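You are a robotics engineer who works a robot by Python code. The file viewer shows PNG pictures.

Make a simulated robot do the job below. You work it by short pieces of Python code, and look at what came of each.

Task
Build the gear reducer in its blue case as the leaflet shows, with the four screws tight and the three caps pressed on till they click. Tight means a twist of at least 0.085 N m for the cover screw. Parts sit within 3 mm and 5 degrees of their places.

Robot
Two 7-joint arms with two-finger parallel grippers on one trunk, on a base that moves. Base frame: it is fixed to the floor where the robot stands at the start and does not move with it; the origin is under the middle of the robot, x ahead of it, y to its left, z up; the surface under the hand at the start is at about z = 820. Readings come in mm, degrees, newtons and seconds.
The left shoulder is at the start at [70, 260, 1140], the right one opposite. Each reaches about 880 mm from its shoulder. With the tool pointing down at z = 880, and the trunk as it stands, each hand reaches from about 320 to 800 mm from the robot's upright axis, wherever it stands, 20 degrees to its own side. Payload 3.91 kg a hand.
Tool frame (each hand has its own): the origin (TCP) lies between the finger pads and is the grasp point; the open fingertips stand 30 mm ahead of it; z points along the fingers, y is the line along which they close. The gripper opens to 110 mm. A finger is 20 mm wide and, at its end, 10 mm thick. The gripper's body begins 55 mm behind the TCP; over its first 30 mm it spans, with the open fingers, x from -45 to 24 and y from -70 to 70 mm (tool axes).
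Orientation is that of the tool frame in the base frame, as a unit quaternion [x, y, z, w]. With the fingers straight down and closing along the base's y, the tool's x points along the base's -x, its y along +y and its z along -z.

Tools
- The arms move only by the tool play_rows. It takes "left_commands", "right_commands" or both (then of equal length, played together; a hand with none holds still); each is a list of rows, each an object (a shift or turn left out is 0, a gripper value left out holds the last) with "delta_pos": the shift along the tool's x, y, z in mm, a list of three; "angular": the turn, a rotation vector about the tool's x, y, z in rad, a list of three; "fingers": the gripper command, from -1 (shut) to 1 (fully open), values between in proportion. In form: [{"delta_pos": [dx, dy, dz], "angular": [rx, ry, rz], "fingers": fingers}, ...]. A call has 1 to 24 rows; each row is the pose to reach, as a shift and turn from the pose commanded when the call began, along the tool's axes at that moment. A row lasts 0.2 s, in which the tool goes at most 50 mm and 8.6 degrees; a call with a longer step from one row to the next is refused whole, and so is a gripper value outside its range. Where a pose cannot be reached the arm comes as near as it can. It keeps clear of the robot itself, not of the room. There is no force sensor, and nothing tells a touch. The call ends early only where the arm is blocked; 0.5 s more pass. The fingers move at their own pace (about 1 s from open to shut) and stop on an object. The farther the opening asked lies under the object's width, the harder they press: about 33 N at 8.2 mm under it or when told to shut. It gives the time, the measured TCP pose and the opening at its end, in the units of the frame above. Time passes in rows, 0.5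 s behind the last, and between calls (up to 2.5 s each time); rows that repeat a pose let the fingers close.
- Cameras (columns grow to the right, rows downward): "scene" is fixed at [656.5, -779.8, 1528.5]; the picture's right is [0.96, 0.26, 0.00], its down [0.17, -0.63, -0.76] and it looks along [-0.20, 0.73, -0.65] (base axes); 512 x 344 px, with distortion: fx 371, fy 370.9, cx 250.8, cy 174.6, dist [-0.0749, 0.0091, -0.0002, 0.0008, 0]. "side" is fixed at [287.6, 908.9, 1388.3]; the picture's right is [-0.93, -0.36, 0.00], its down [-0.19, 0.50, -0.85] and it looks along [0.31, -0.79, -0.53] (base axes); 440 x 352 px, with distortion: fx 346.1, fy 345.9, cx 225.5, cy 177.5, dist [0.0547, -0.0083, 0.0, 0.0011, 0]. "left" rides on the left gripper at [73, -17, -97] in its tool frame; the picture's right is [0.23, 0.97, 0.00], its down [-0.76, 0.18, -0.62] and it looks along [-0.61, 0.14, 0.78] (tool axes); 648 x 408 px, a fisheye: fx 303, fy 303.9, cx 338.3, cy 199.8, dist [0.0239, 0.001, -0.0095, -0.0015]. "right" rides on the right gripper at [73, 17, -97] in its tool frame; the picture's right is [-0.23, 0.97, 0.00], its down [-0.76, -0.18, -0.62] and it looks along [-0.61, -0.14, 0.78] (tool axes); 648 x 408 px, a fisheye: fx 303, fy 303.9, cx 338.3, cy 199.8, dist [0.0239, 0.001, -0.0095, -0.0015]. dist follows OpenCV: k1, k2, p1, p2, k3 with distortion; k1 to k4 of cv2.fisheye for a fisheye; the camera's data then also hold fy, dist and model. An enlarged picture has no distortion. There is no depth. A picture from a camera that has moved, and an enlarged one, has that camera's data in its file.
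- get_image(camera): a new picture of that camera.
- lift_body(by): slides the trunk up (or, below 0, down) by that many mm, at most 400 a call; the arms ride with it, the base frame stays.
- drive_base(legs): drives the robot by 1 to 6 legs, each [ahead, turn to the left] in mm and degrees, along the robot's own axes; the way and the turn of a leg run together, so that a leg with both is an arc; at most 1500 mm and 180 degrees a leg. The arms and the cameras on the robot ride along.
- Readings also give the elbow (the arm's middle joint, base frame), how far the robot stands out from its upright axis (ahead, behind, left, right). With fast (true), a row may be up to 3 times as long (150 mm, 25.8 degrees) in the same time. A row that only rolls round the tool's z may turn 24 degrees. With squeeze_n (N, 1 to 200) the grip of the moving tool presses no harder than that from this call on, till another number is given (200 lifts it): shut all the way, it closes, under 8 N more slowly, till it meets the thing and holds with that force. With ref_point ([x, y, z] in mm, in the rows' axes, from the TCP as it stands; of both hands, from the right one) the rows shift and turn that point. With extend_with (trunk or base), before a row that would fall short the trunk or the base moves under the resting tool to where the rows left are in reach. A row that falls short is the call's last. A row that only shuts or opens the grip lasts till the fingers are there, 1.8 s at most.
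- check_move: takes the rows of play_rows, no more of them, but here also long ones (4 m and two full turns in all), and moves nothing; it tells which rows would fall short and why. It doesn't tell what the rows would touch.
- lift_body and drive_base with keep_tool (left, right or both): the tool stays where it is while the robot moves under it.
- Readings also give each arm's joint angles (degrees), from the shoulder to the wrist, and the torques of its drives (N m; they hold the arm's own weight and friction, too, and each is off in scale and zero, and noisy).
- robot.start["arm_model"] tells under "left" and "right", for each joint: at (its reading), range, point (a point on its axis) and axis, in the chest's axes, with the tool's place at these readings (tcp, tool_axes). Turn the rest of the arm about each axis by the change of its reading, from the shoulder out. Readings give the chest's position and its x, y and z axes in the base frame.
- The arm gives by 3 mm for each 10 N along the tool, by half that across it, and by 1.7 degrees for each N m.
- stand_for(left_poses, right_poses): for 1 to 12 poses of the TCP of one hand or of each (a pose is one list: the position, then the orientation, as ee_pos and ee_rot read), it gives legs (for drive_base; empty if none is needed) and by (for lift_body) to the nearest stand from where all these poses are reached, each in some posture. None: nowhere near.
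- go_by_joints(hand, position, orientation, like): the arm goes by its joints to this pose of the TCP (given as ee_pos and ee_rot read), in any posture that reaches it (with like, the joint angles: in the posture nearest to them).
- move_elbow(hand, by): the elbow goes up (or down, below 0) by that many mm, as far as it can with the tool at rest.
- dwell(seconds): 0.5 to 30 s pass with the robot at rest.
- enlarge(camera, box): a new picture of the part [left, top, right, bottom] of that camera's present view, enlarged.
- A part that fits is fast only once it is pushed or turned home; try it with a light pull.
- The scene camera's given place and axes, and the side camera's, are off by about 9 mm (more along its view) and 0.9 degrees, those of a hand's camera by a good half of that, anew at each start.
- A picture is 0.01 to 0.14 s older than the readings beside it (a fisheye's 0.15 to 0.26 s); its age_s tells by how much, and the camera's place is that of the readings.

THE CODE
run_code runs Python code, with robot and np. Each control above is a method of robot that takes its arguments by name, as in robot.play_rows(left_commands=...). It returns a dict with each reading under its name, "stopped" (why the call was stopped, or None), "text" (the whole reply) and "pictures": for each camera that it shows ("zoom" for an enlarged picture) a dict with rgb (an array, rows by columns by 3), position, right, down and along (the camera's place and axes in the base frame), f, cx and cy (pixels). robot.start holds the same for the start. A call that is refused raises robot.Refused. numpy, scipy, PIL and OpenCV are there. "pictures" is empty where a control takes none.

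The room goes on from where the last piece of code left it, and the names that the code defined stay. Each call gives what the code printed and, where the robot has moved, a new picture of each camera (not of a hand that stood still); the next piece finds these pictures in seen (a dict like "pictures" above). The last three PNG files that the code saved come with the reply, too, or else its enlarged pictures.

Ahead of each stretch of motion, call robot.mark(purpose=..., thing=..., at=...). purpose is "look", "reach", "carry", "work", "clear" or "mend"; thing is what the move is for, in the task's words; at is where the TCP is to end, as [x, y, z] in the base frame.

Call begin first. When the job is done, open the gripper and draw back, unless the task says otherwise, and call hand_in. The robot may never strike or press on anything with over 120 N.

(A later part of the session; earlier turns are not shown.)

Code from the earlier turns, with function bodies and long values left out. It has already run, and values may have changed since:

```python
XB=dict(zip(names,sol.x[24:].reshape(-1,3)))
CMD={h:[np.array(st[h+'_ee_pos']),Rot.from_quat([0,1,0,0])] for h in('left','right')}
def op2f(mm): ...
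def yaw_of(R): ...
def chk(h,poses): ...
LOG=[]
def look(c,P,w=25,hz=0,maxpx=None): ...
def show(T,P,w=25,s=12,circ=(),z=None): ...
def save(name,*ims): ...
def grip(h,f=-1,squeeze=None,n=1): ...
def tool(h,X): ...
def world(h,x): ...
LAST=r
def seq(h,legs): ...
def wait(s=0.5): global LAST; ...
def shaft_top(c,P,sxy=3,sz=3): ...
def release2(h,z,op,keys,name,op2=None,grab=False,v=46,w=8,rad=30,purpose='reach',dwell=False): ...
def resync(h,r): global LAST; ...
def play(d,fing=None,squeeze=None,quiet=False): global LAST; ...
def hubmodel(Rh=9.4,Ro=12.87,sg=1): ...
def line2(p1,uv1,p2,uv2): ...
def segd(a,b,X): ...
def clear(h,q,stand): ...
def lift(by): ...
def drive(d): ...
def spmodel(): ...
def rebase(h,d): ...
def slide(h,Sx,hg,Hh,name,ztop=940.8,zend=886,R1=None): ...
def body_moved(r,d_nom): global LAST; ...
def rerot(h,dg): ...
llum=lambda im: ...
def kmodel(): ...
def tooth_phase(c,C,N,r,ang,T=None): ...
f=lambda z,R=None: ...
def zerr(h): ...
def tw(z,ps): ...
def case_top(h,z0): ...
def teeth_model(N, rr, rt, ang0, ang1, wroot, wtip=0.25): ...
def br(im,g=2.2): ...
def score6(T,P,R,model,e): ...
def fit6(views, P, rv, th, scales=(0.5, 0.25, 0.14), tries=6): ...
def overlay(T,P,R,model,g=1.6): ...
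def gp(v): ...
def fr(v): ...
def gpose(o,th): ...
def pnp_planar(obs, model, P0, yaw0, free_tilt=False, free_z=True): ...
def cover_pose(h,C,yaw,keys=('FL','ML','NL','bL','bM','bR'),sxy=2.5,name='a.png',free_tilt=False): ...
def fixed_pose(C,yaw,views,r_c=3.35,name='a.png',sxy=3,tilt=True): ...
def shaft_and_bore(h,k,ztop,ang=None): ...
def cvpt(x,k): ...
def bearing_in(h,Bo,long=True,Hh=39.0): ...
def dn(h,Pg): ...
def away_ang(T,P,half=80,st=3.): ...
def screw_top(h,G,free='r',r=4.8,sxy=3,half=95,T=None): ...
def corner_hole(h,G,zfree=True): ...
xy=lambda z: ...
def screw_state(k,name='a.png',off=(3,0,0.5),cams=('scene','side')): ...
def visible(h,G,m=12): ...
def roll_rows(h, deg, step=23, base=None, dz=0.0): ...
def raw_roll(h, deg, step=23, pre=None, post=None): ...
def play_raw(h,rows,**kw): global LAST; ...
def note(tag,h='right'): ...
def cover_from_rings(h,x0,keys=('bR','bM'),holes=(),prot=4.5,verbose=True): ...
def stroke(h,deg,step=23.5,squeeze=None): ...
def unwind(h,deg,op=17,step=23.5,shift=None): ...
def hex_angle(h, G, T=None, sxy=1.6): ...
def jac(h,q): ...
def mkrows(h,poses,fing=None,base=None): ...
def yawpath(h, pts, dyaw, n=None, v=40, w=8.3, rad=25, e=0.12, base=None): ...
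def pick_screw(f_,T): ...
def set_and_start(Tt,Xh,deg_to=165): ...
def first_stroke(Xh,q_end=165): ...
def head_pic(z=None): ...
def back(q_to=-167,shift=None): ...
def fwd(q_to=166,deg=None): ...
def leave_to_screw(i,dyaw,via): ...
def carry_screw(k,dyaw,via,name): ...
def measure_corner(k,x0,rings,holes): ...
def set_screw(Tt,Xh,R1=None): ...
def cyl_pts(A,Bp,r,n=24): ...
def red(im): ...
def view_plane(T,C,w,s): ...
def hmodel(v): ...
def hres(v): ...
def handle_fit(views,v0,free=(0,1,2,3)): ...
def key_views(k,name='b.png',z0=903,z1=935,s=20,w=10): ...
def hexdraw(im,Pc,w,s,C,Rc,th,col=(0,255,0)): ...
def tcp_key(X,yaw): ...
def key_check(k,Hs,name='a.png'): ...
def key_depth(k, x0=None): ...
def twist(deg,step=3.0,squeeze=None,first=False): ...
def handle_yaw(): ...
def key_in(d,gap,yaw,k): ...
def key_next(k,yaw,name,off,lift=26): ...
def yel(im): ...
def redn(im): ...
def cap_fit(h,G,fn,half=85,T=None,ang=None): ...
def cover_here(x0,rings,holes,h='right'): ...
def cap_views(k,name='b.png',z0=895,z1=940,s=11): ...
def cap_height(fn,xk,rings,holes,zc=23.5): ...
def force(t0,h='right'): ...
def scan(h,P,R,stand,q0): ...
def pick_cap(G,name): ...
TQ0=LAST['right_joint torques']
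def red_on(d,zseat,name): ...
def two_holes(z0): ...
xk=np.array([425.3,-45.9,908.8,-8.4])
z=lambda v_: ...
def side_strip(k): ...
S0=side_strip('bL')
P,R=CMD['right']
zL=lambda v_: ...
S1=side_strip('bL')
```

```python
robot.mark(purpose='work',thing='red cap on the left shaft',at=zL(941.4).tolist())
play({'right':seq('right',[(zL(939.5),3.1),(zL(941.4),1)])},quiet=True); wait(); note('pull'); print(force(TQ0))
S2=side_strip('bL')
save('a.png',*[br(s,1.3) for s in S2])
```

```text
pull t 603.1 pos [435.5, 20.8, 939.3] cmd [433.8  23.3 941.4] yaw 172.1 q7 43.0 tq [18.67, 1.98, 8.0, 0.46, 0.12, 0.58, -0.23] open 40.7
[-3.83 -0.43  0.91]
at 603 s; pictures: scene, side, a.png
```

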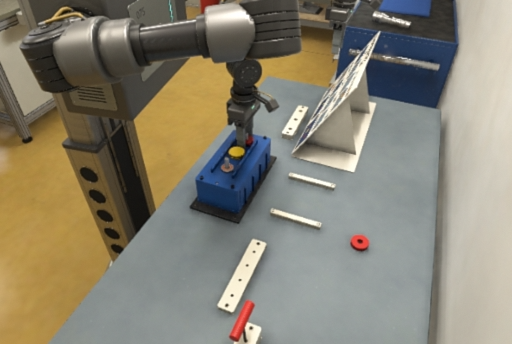

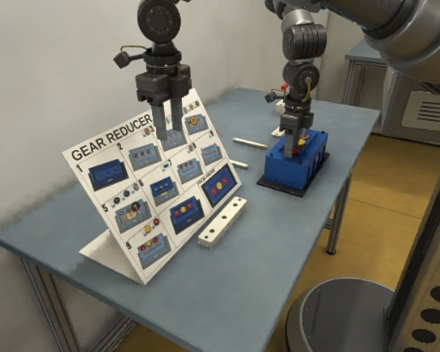

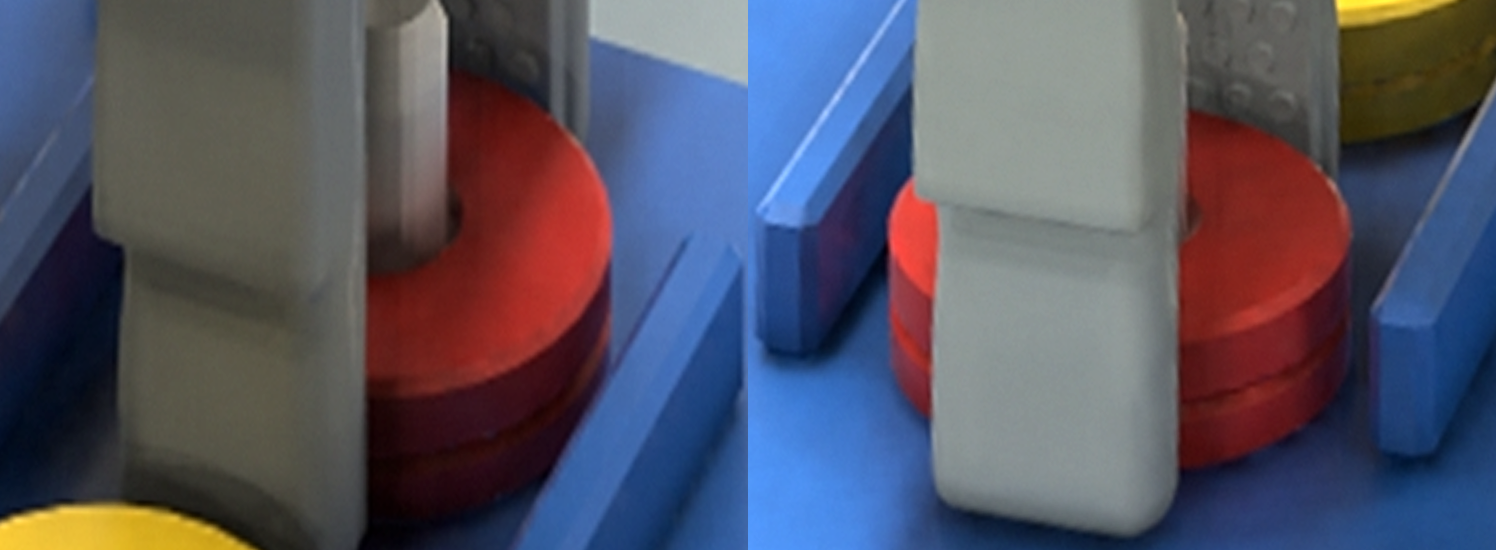

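```python
print({k:v for k,v in XB.items() if 'cap' in k})
Gr=np.array([767.3,-183.6,830.5])
pts=[zL(975),zL(990)+[25,-15,0],[600,-90,975],[Gr[0],Gr[1],925],[Gr[0],Gr[1],890]]
pp=yawpath('right',pts,0,v=42,rad=30,base=(zL(940.5),CMD['right'][1]))
for p in pp: print(np.round(p[0],1))
print(chk('right',pp))
```

```text
{'ycap': array([ 623.61, -244.92,  830.8 ]), 'rcap1': array([ 771.07, -183.64,  830.14]), 'rcap2': array([755.61, -93.41, 830.4 ])}
[433.8  23.3 953.4]
[440.4  19.3 977.3]
[470.8  -0.1 988.1]
[504.6 -23.6 985.1]
[538.3 -47.1 981.6]
[572.  -70.5 978. ]
[606.1 -92.9 972.5]
[ 640.9 -112.9  962.8]
[ 675.7 -132.4  952.4]
[ 710.6 -151.9  942. ]
[ 745.4 -171.3  931.4]
[ 765.8 -182.8  913. ]
[ 767.3 -183.6  895.2]
[ 767.3 -183.6  890. ]
every row is in reach
at 603 s; pictures: scene, side
```

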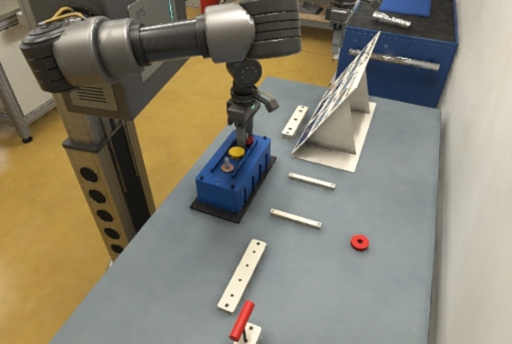

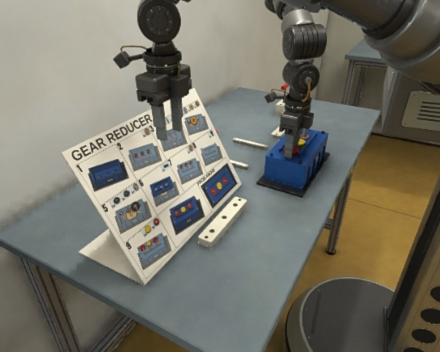

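```python
R=CMD['right'][1]
robot.mark(purpose='clear',thing='red cap on the left shaft',at=zL(960).tolist())
play({'right':[(zL(940.4),R),(zL(940.4),R),(zL(941),R),(zL(948),R),(zL(960),R)]},{'right':[None,op2f(48),op2f(48),None,None]},quiet=True)
robot.mark(purpose='reach',thing='second red cap',at=[Gr[0],Gr[1],890])
pts=[zL(978),zL(990)+[25,-15,0],[600,-90,975],[Gr[0],Gr[1],925],[Gr[0],Gr[1],890]]
pp=yawpath('right',pts,0,v=42,rad=30)
play({'right':pp},{'right':[None,None,None,op2f(56)]}); wait()
f_,T=cap_fit('right',Gr,redn); print(f_)
save('a.png',show(T,np.array(f_[0]),w=30,s=12,circ=[(np.array(f_[0]),f_[1])]))
cap_views('bL','b.png',z0=890,z1=940)
```

```text
right t 607.8 pos [ 770.  -183.8  891.3] err [ 2.7 -0.2  1.3] rot err [-0.25 -0.33  0.24] open 56.0 q [90.6, 4.1, -127.2, 45.7, -62.0, 25.1, -34.6] chest [100.7, 0.5, 1250.4]
(array([ 768.11, -184.13,  830.5 ]), np.float64(20.885197621492846), 0.035694842204739174, 86)
at 608 s; pictures: scene, right, side, a.png, b.png
```

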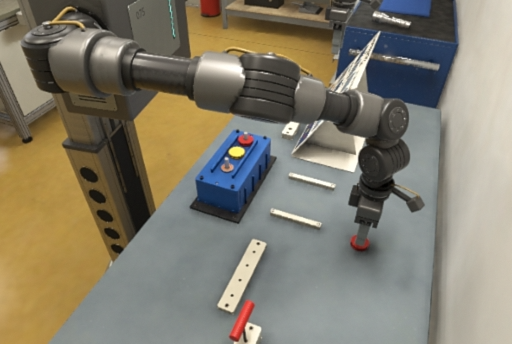

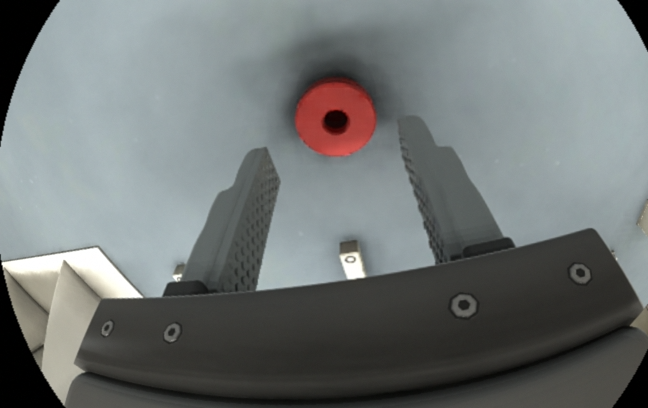

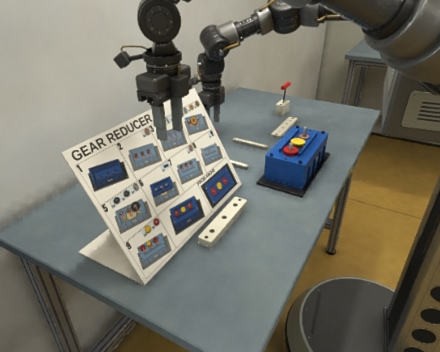

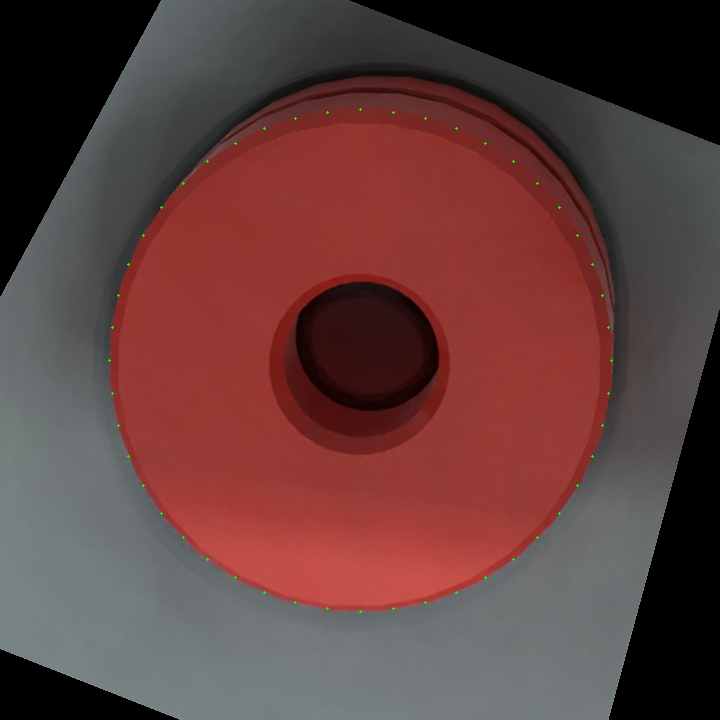

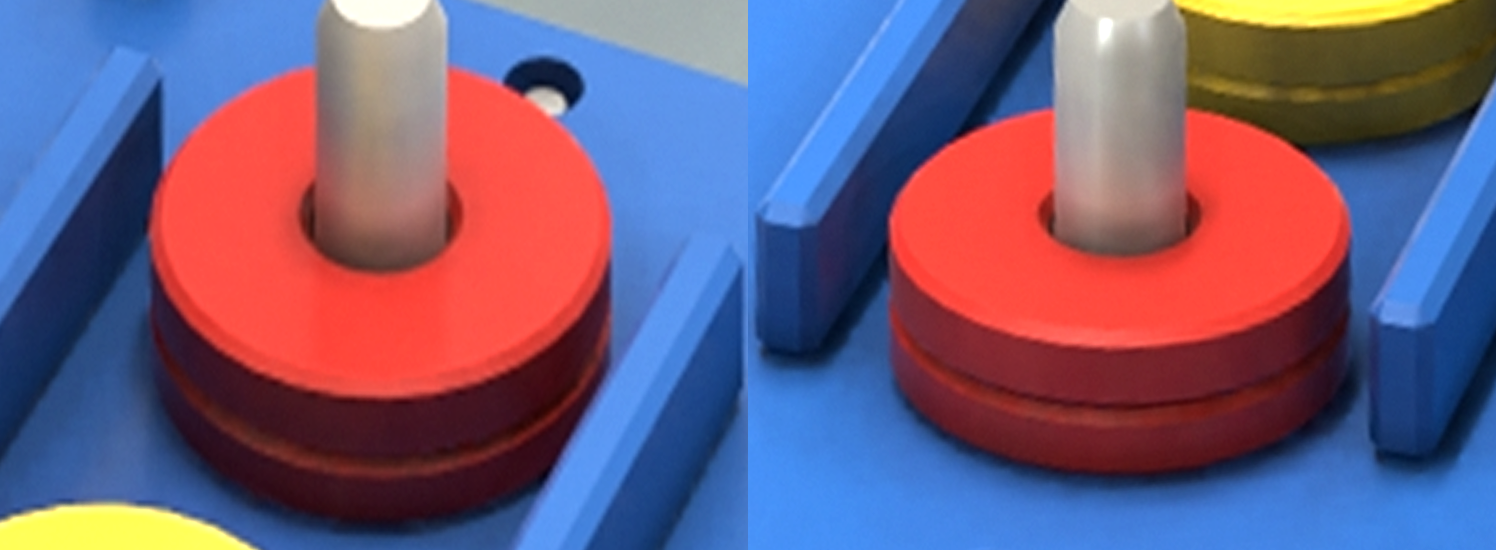

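```python
pick_cap(np.array(f_[0]),'second red cap')
```

```text
(array([ 768.14, -184.12,  830.5 ]), np.float64(20.867144044487738), 0.03756542809673746, 86)
830.0654198400196
[ 768.01 -184.06  830.18]
right t 610.6 pos [ 769.9 -183.5  854.2] err [1.9 0.6 0.5] rot err [-0.24 -0.21  0.24] open 40.9 q [86.1, 1.9, -129.7, 39.3, -59.2, 26.5, -35.9] chest [100.7, 0.4, 1250.4]
(array([ 767.68, -183.85,  830.18]), np.float64(21.043500820989298), 0.034834901836049426, 41) [-0.36 -0.17 23.5 ]
at 611 s; pictures: scene, right, side, a.png
```

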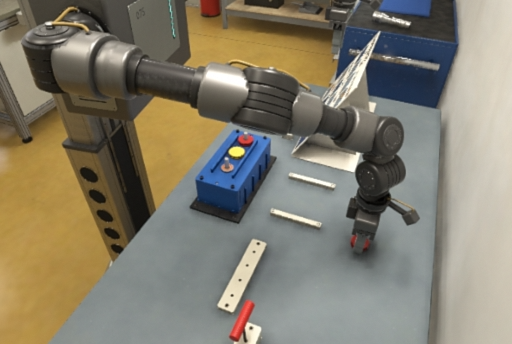

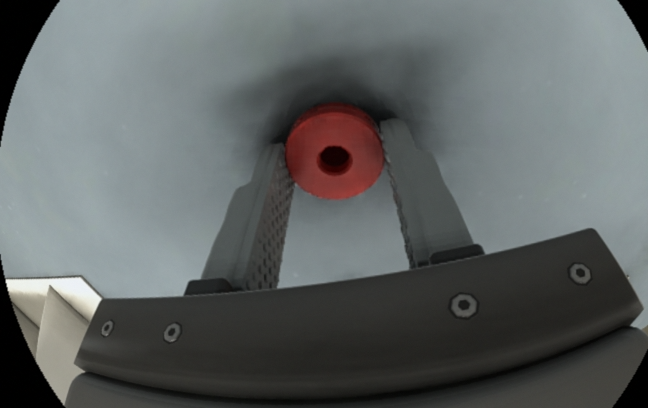

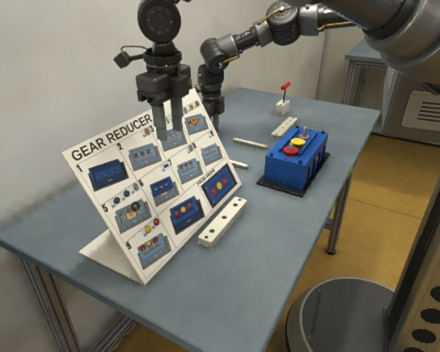

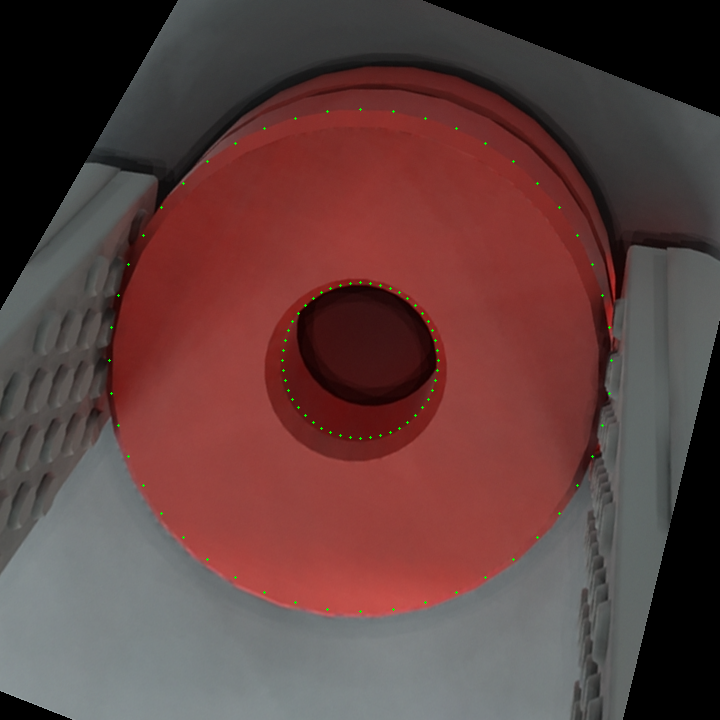

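```python
print(xk, cvpt(xk,'bR'), cvpt(xk,'bL'))
H=np.array([417.3,-95.2,983.])
P=CMD['right'][0]
pts=[P+[0,0,45],[600,-140,985],[470,-105,992],H+[0,0,5],H]
pp=yawpath('right',pts,0,v=42,rad=30)
for p in pp: print(np.round(p[0],1))
print(chk('right',pp+[(H*[1,1,0]+[0,0,930],pp[-1][1])]))
```

```text
[425.3 -45.9 908.8  -8.4] [418.   -95.36 908.8 ] [435.45  22.85 908.8 ]
[ 768.  -184.1  866.7]
[ 763.4 -182.8  891.9]
[ 734.6 -175.3  915.9]
[ 698.5 -165.8  934.4]
[ 662.5 -156.4  952.9]
[ 626.5 -146.9  971.4]
[ 588.5 -136.9  984.5]
[ 548.5 -126.1  987.8]
[ 508.4 -115.3  989.9]
[ 468.1 -105.1  991.1]
[437.6 -99.  989.5]
[419.9 -95.7 986.8]
[417.3 -95.2 983. ]
every row is in reach
at 611 s; pictures: scene, side
```

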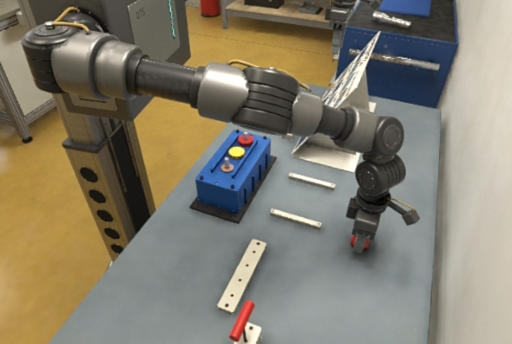

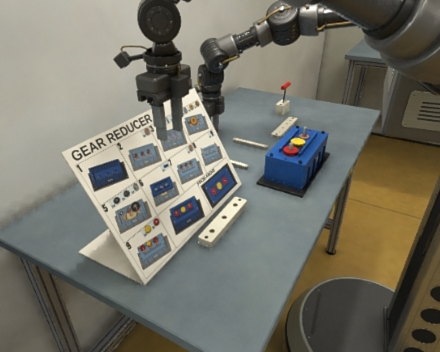

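```python
robot.mark(purpose='carry',thing='second red cap',at=H.tolist())
play({'right':pp}); wait(); note('hover'); TQ0=np.array(LAST['right_joint torques'])
cap_views('bR','b.png',z0=920,z1=975)
G=world('right',np.array([0,0,23.5])); T=look('right',G,w=26,hz=6)
fh,T=cap_fit('right',G,redn,T=T,half=40); print(fh,tool('right',np.array(fh[0])))
try:
    x2=two_holes(908.8); print(x2)
except Exception as e: print('two_holes',e)
```

```text
right t 614.2 pos [417.7 -98.5 981.3] err [ 0.4 -3.3 -1.7] rot err [-0.   -0.    0.24] open 40.9 q [103.7, 7.5, -107.5, 140.2, -69.7, -3.0, 47.8] chest [100.8, 0.1, 1250.6]
hover t 614.7 pos [417.8, -98.0, 981.1] cmd [417.3 -95.2 983. ] yaw 172.1 q7 47.9 tq [18.33, 1.51, 6.85, -0.89, -0.33, 0.14, -0.29] open 40.9
(array([417.33, -95.07, 959.5 ]), np.float64(21.309642145816415), 0.0383678450620728, 41) [ 0.01 -0.14 23.5 ]
ML (array([442.  ,  63.32, 908.8 ]), np.float64(3.894110917156896), 0.0033865587836610085, 109)
MR (array([ 410.1, -151.6,  908.8]), np.float64(3.8774499728631446), 0.002381489492201183, 116)
[426.49 -44.79 910.17  -8.44] [ 0.  0. -0. -0.]
[426.49 -44.79 910.17  -8.44]
at 615 s; pictures: scene, right, side, b.png
```

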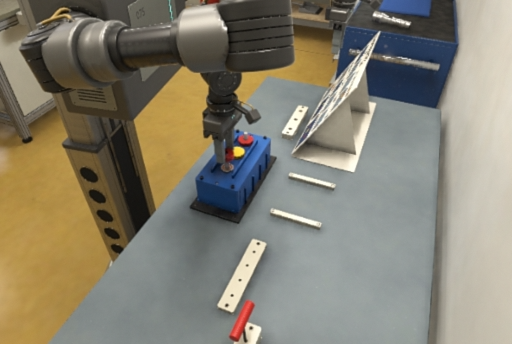

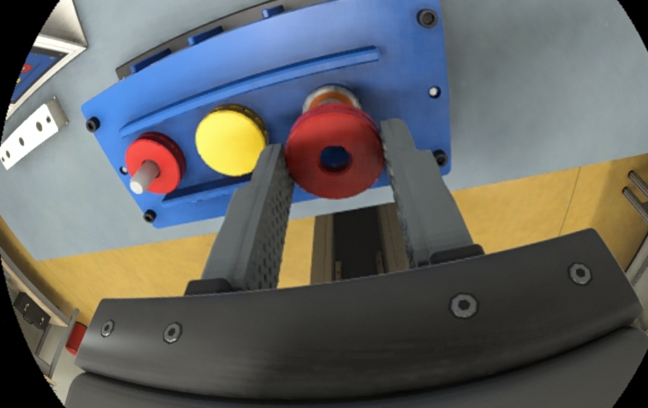

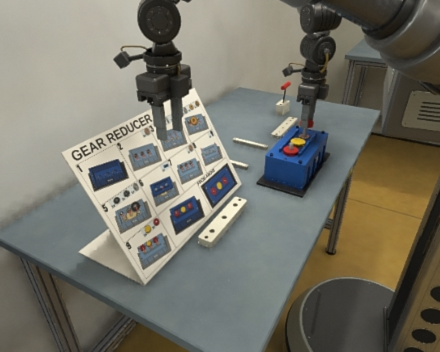

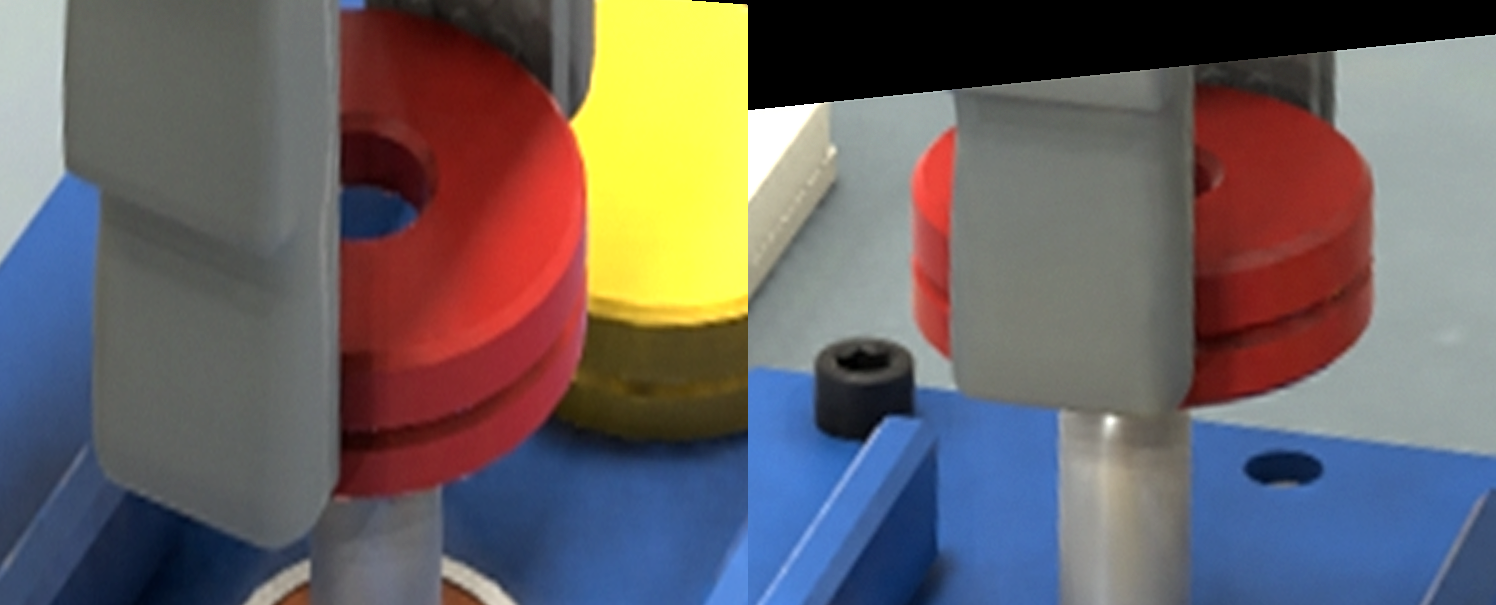

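```python
zR=red_on([1.7,0.8],943.3,'second red cap')
S1=side_strip('bR')
save('a.png',*[br(s,1.3) for s in S1])
```

```text
press t 618.1 pos [419.9, -97.8, 943.1] cmd [419.  -94.4 935.3] yaw 172.1 q7 44.9 tq [14.59, 0.22, 4.75, -1.44, 0.7, -0.72, -0.23] open 40.8
[ -0.46   3.32 -15.32]
at 618 s; pictures: scene, right, side, a.png
```

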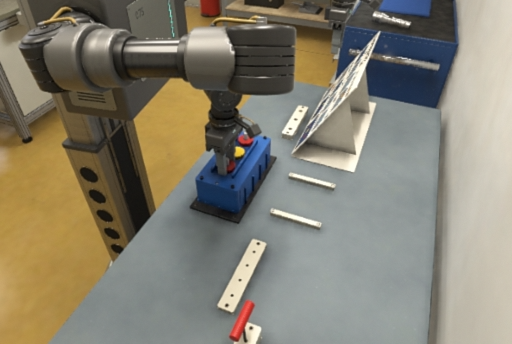

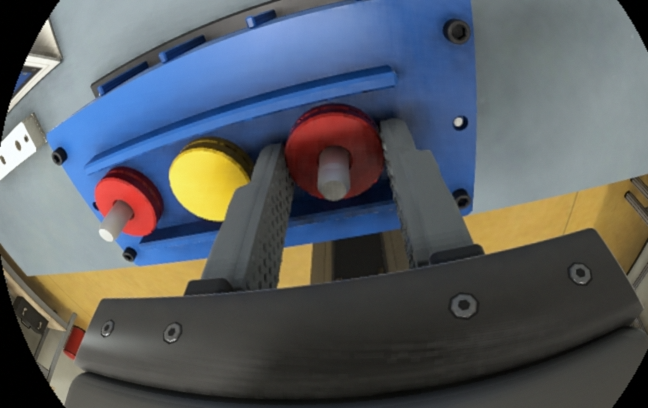

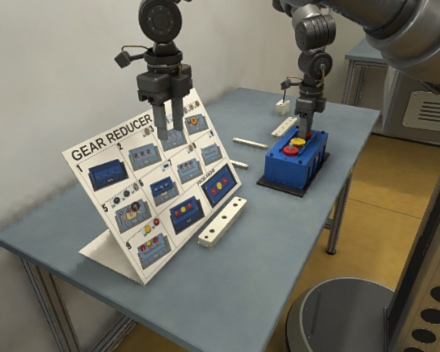

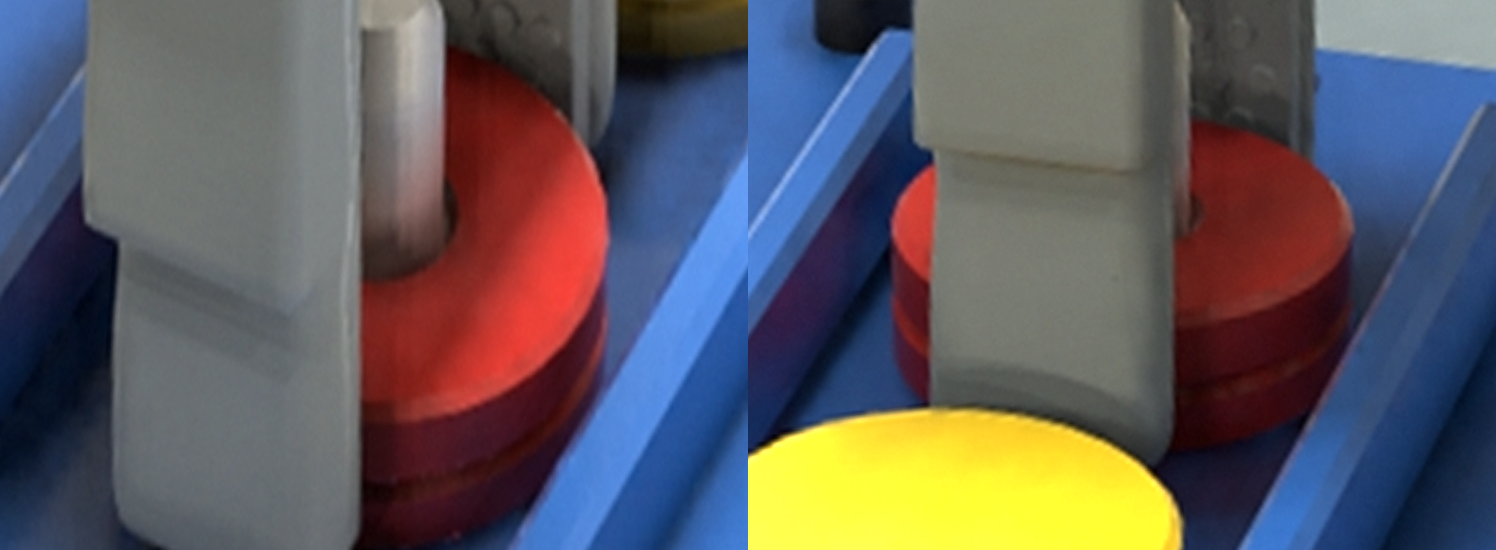

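```python
robot.mark(purpose='work',thing='second red cap',at=zR(943.9).tolist())
play({'right':seq('right',[(zR(942),3.4),(zR(943.9),1)])},quiet=True); wait(); note('pull'); print(force(TQ0))
S2=side_strip('bR')
save('a.png',*[br(s,1.3) for s in S2])
```

```text
pull t 619.6 pos [420.0, -97.9, 943.2] cmd [419.  -94.4 943.9] yaw 172.1 q7 45.1 tq [20.32, 1.68, 8.84, -0.97, 0.03, -0.42, -0.29] open 40.8
[0.67 1.65 7.38]
at 620 s; pictures: scene, side, a.png
```

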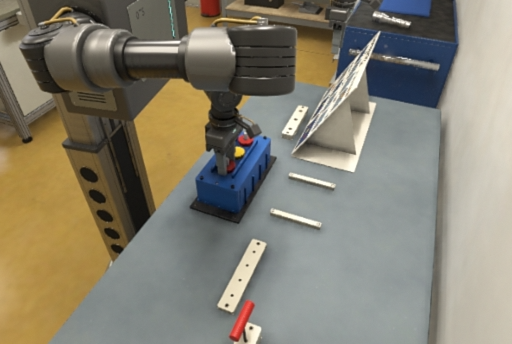

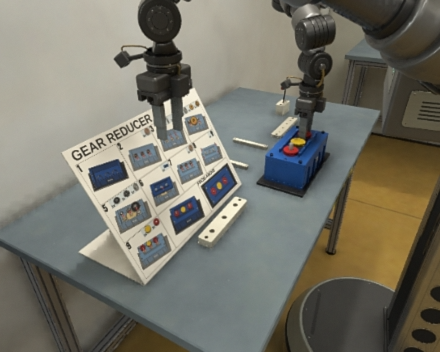

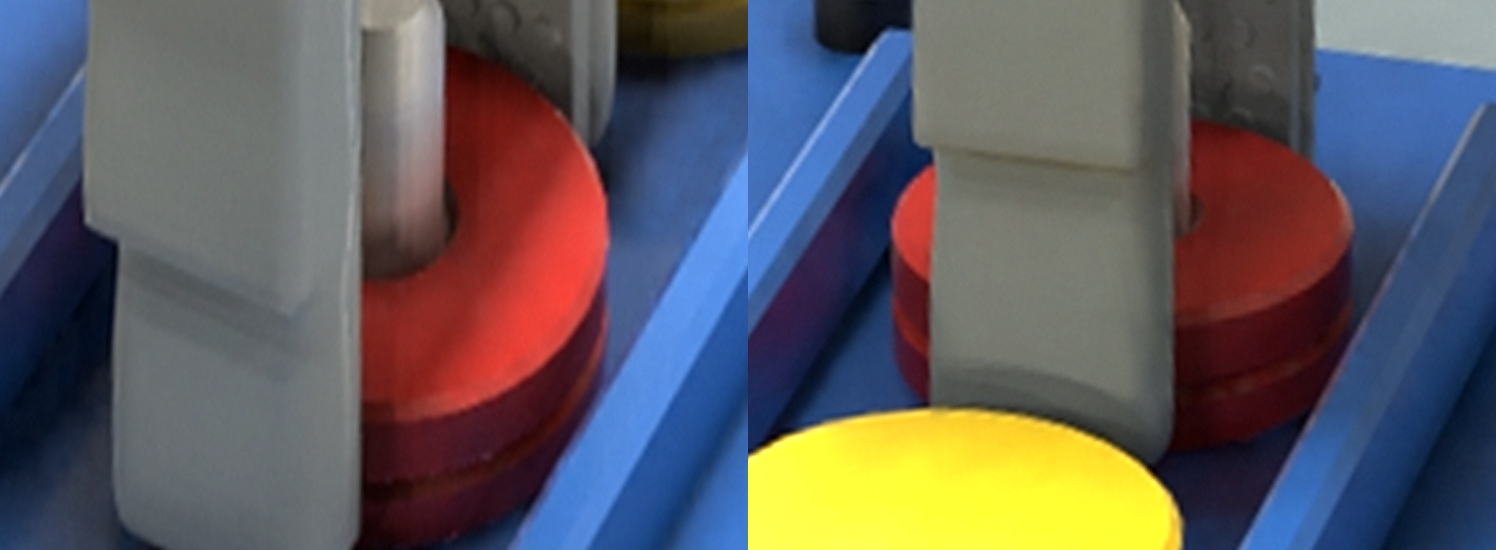

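```python
R=CMD['right'][1]; END=np.array([590,-200,1050.])
pp=yawpath('right',[zR(990),zR(1005)+[25,-15,0],END],0,v=42,rad=25,base=(zR(962),R))
print(chk('right',pp))
robot.mark(purpose='clear',thing='second red cap',at=END.tolist())
head=[(zR(942.2),R),(zR(942.2),R),(zR(942.6),R),(zR(950),R),(zR(962),R)]
play({'right':head+pp},{'right':[None,op2f(48),op2f(48),None,None]+[None,None,None,op2f(80)]}); wait()
cap_views('bL','a.png',z0=890,z1=940); cap_views('bM','b.png',z0=890,z1=940); cap_views('bR','c.png',z0=890,z1=940)
```

```text
every row is in reach
right t 623.3 pos [ 590.3 -200.6 1049.6] err [ 0.3 -0.6 -0.4] rot err [-0.11  0.01  0.36] open 79.7 q [114.6, 27.2, -115.0, 112.5, -69.7, 15.1, 0.8] chest [100.2, 0.2, 1250.9]
at 624 s; pictures: scene, right, side, a.png, b.png, c.png
```

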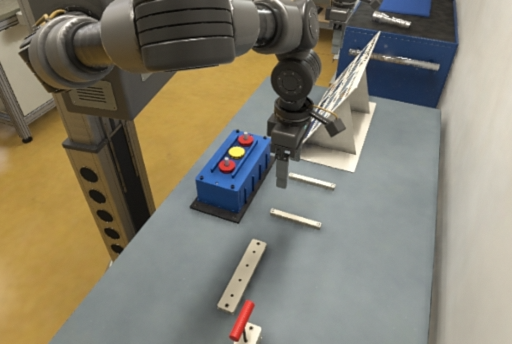

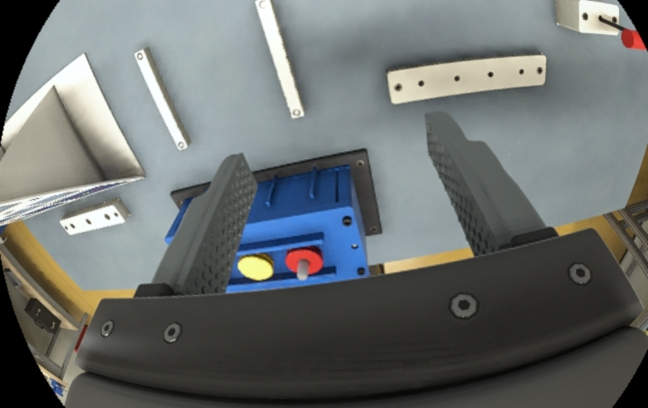

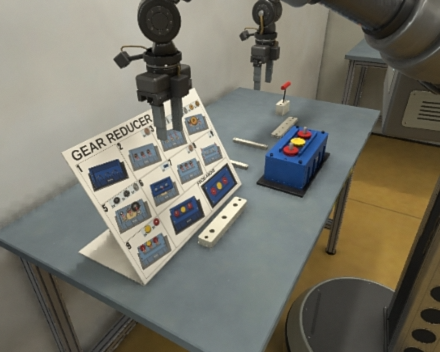

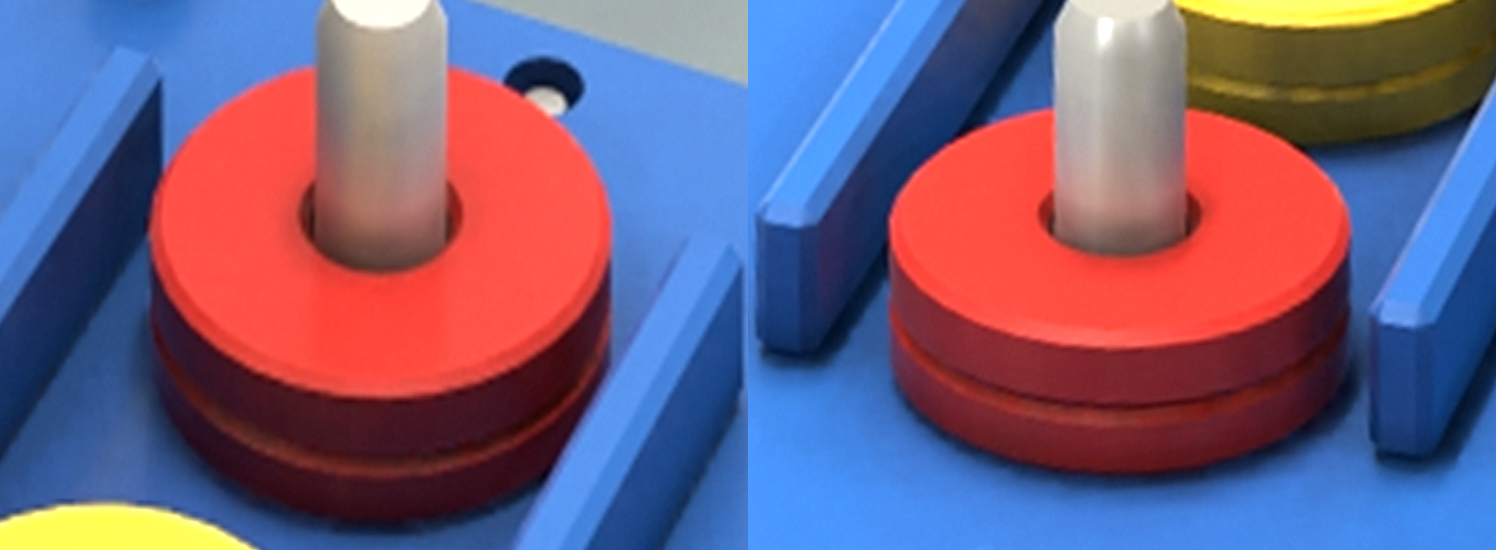

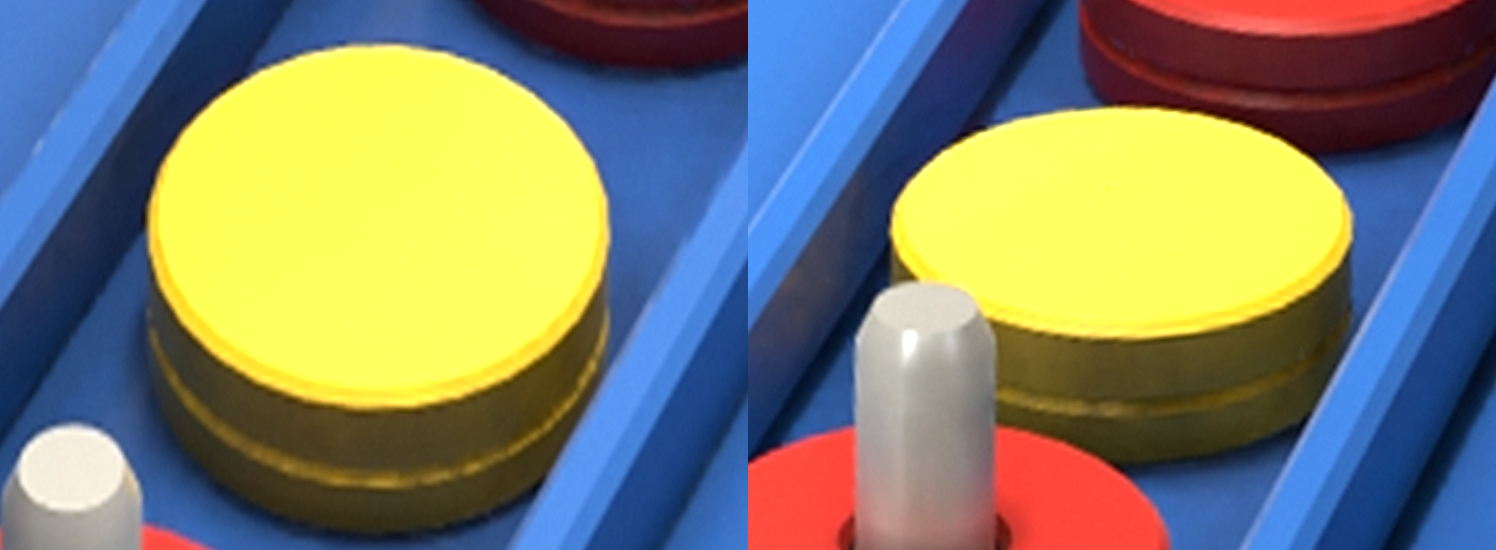

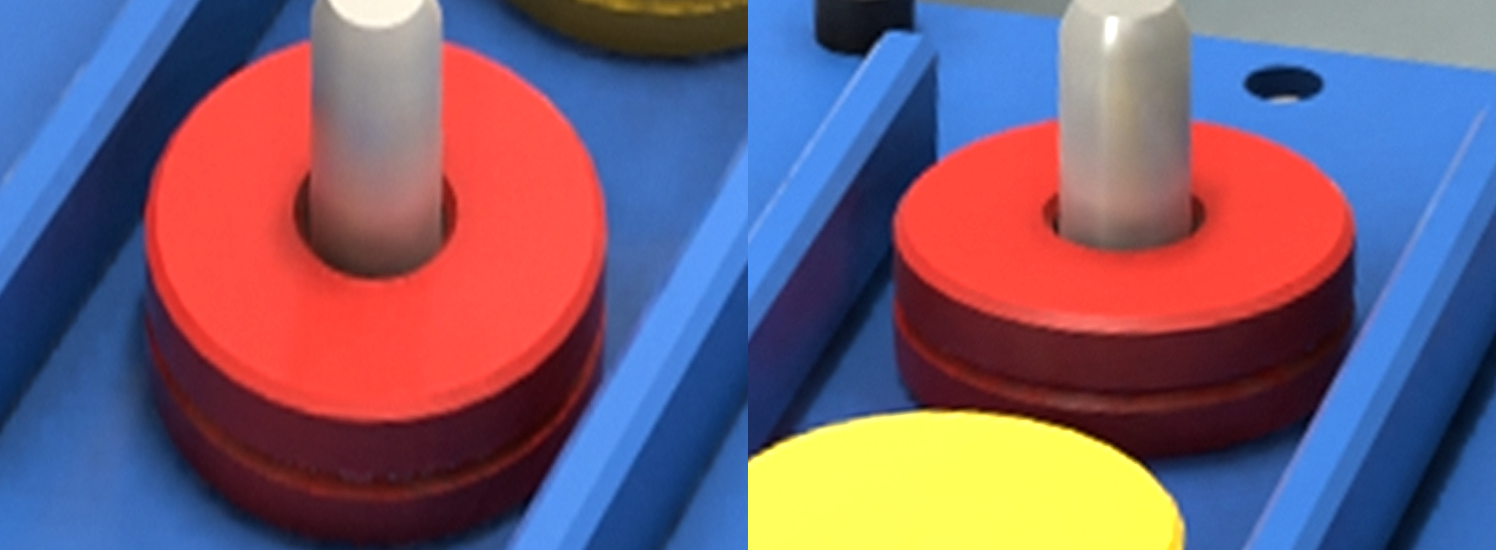

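```python
from PIL import Image
def big(cam,box,h=640):
    r=robot.enlarge(camera=cam,box=box); im=r['pictures']['zoom']['rgb']
    I=Image.fromarray(np.asarray(im).astype(np.uint8)); return np.array(I.resize((int(I.width*h/I.height),h),Image.LANCZOS))
A=big('scene',[180,115,290,225]); B=big('side',[245,110,345,205])
Image.fromarray(np.hstack([A,B])).save('a.png')
C=big('side',[55,85,245,290],900); D=big('side',[195,155,245,215],900)
Image.fromarray(np.hstack([C,D])).save('b.png')
E=big('scene',[215,285,280,344],500); F=big('side',[262,75,307,120],500)
Image.fromarray(np.hstack([E,F])).save('c.png')
print(LAST['left_ee_pos'],LAST['left_opening'],LAST['right_ee_pos'],LAST['right_opening'])
```

```text
[637.7, 330.8, 1099.4] 41.8 [590.1, -200.3, 1049.5] 79.7
at 624 s; pictures: a.png, c.png
```

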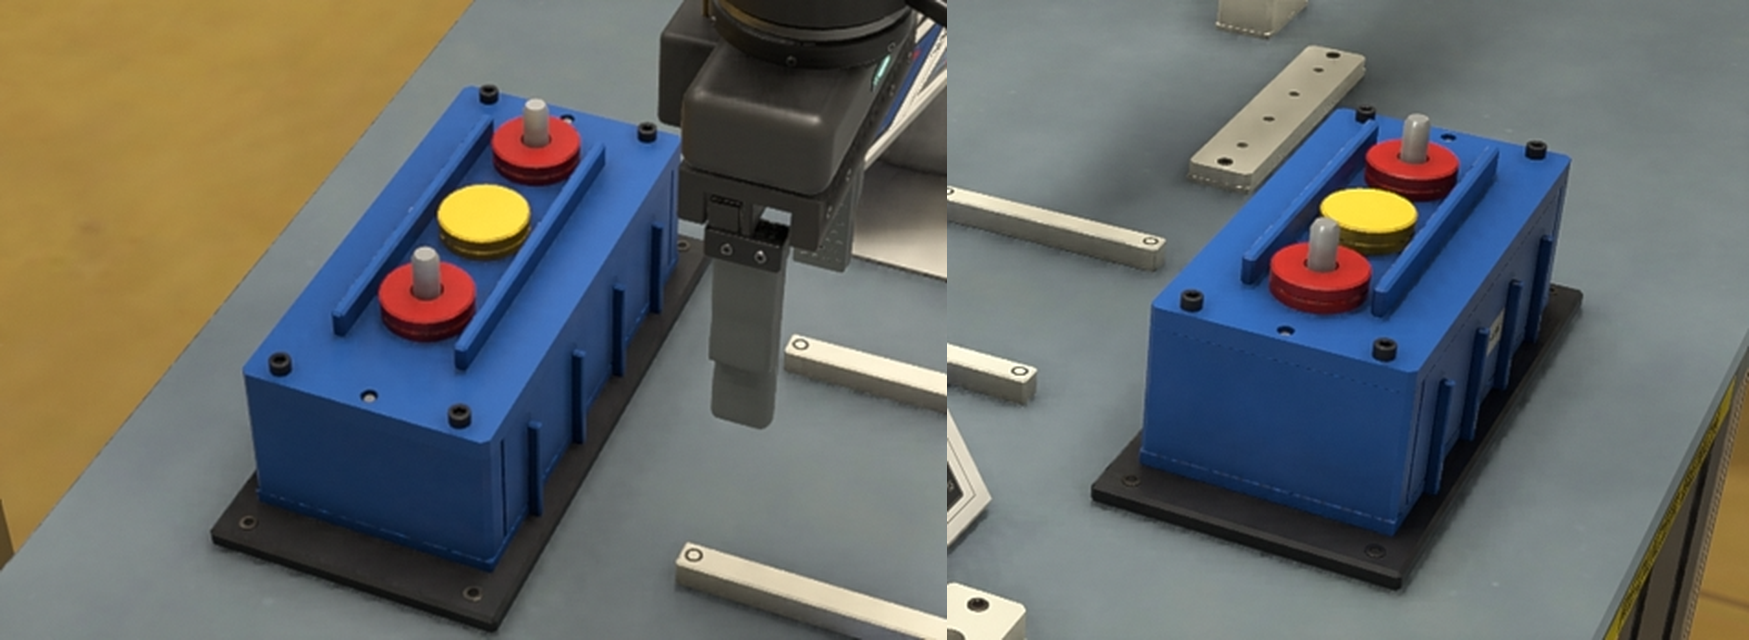

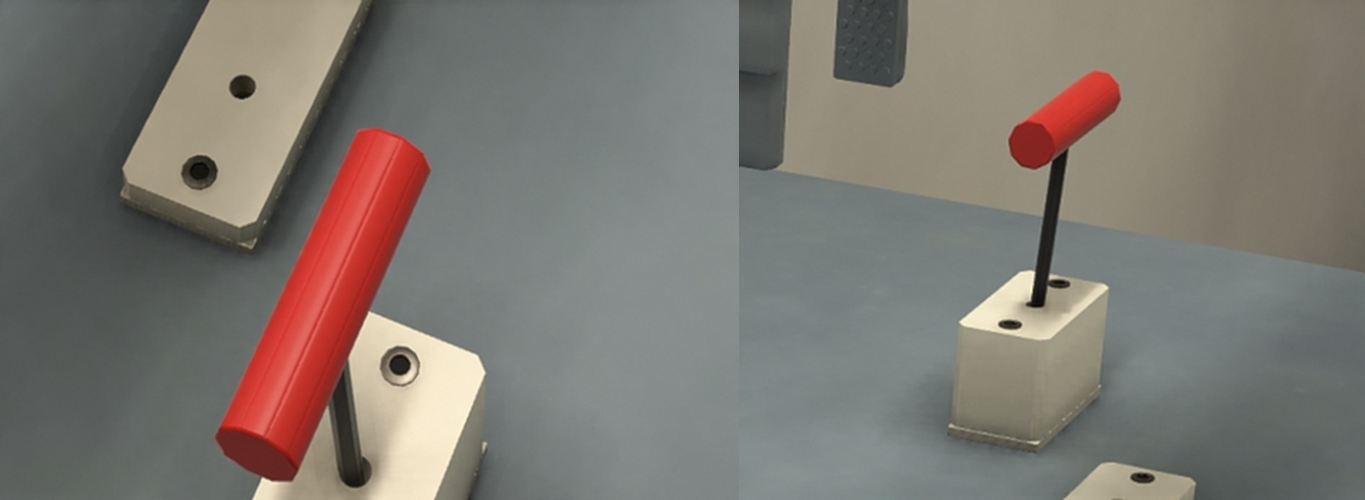

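```python
Image.fromarray(np.hstack([big('side',[55,85,245,290],760),big('side',[195,155,245,215],760)])).save('a.png')
now={c:robot.get_image(camera=c)['pictures'][c]['rgb'] for c in ('scene','side')}
st=robot.start['pictures']
def up(a,s=1.8):
    I=Image.fromarray(np.asarray(a).astype(np.uint8)); return np.array(I.resize((int(I.width*s),int(I.height*s)),Image.LANCZOS))
Image.fromarray(np.hstack([up(st['scene']['rgb']),up(now['scene'])])).save('b.png')
Image.fromarray(np.hstack([up(st['side']['rgb']),up(now['side'])])).save('c.png')
```

```text
at 624 s; pictures: a.png, b.png, c.png
```

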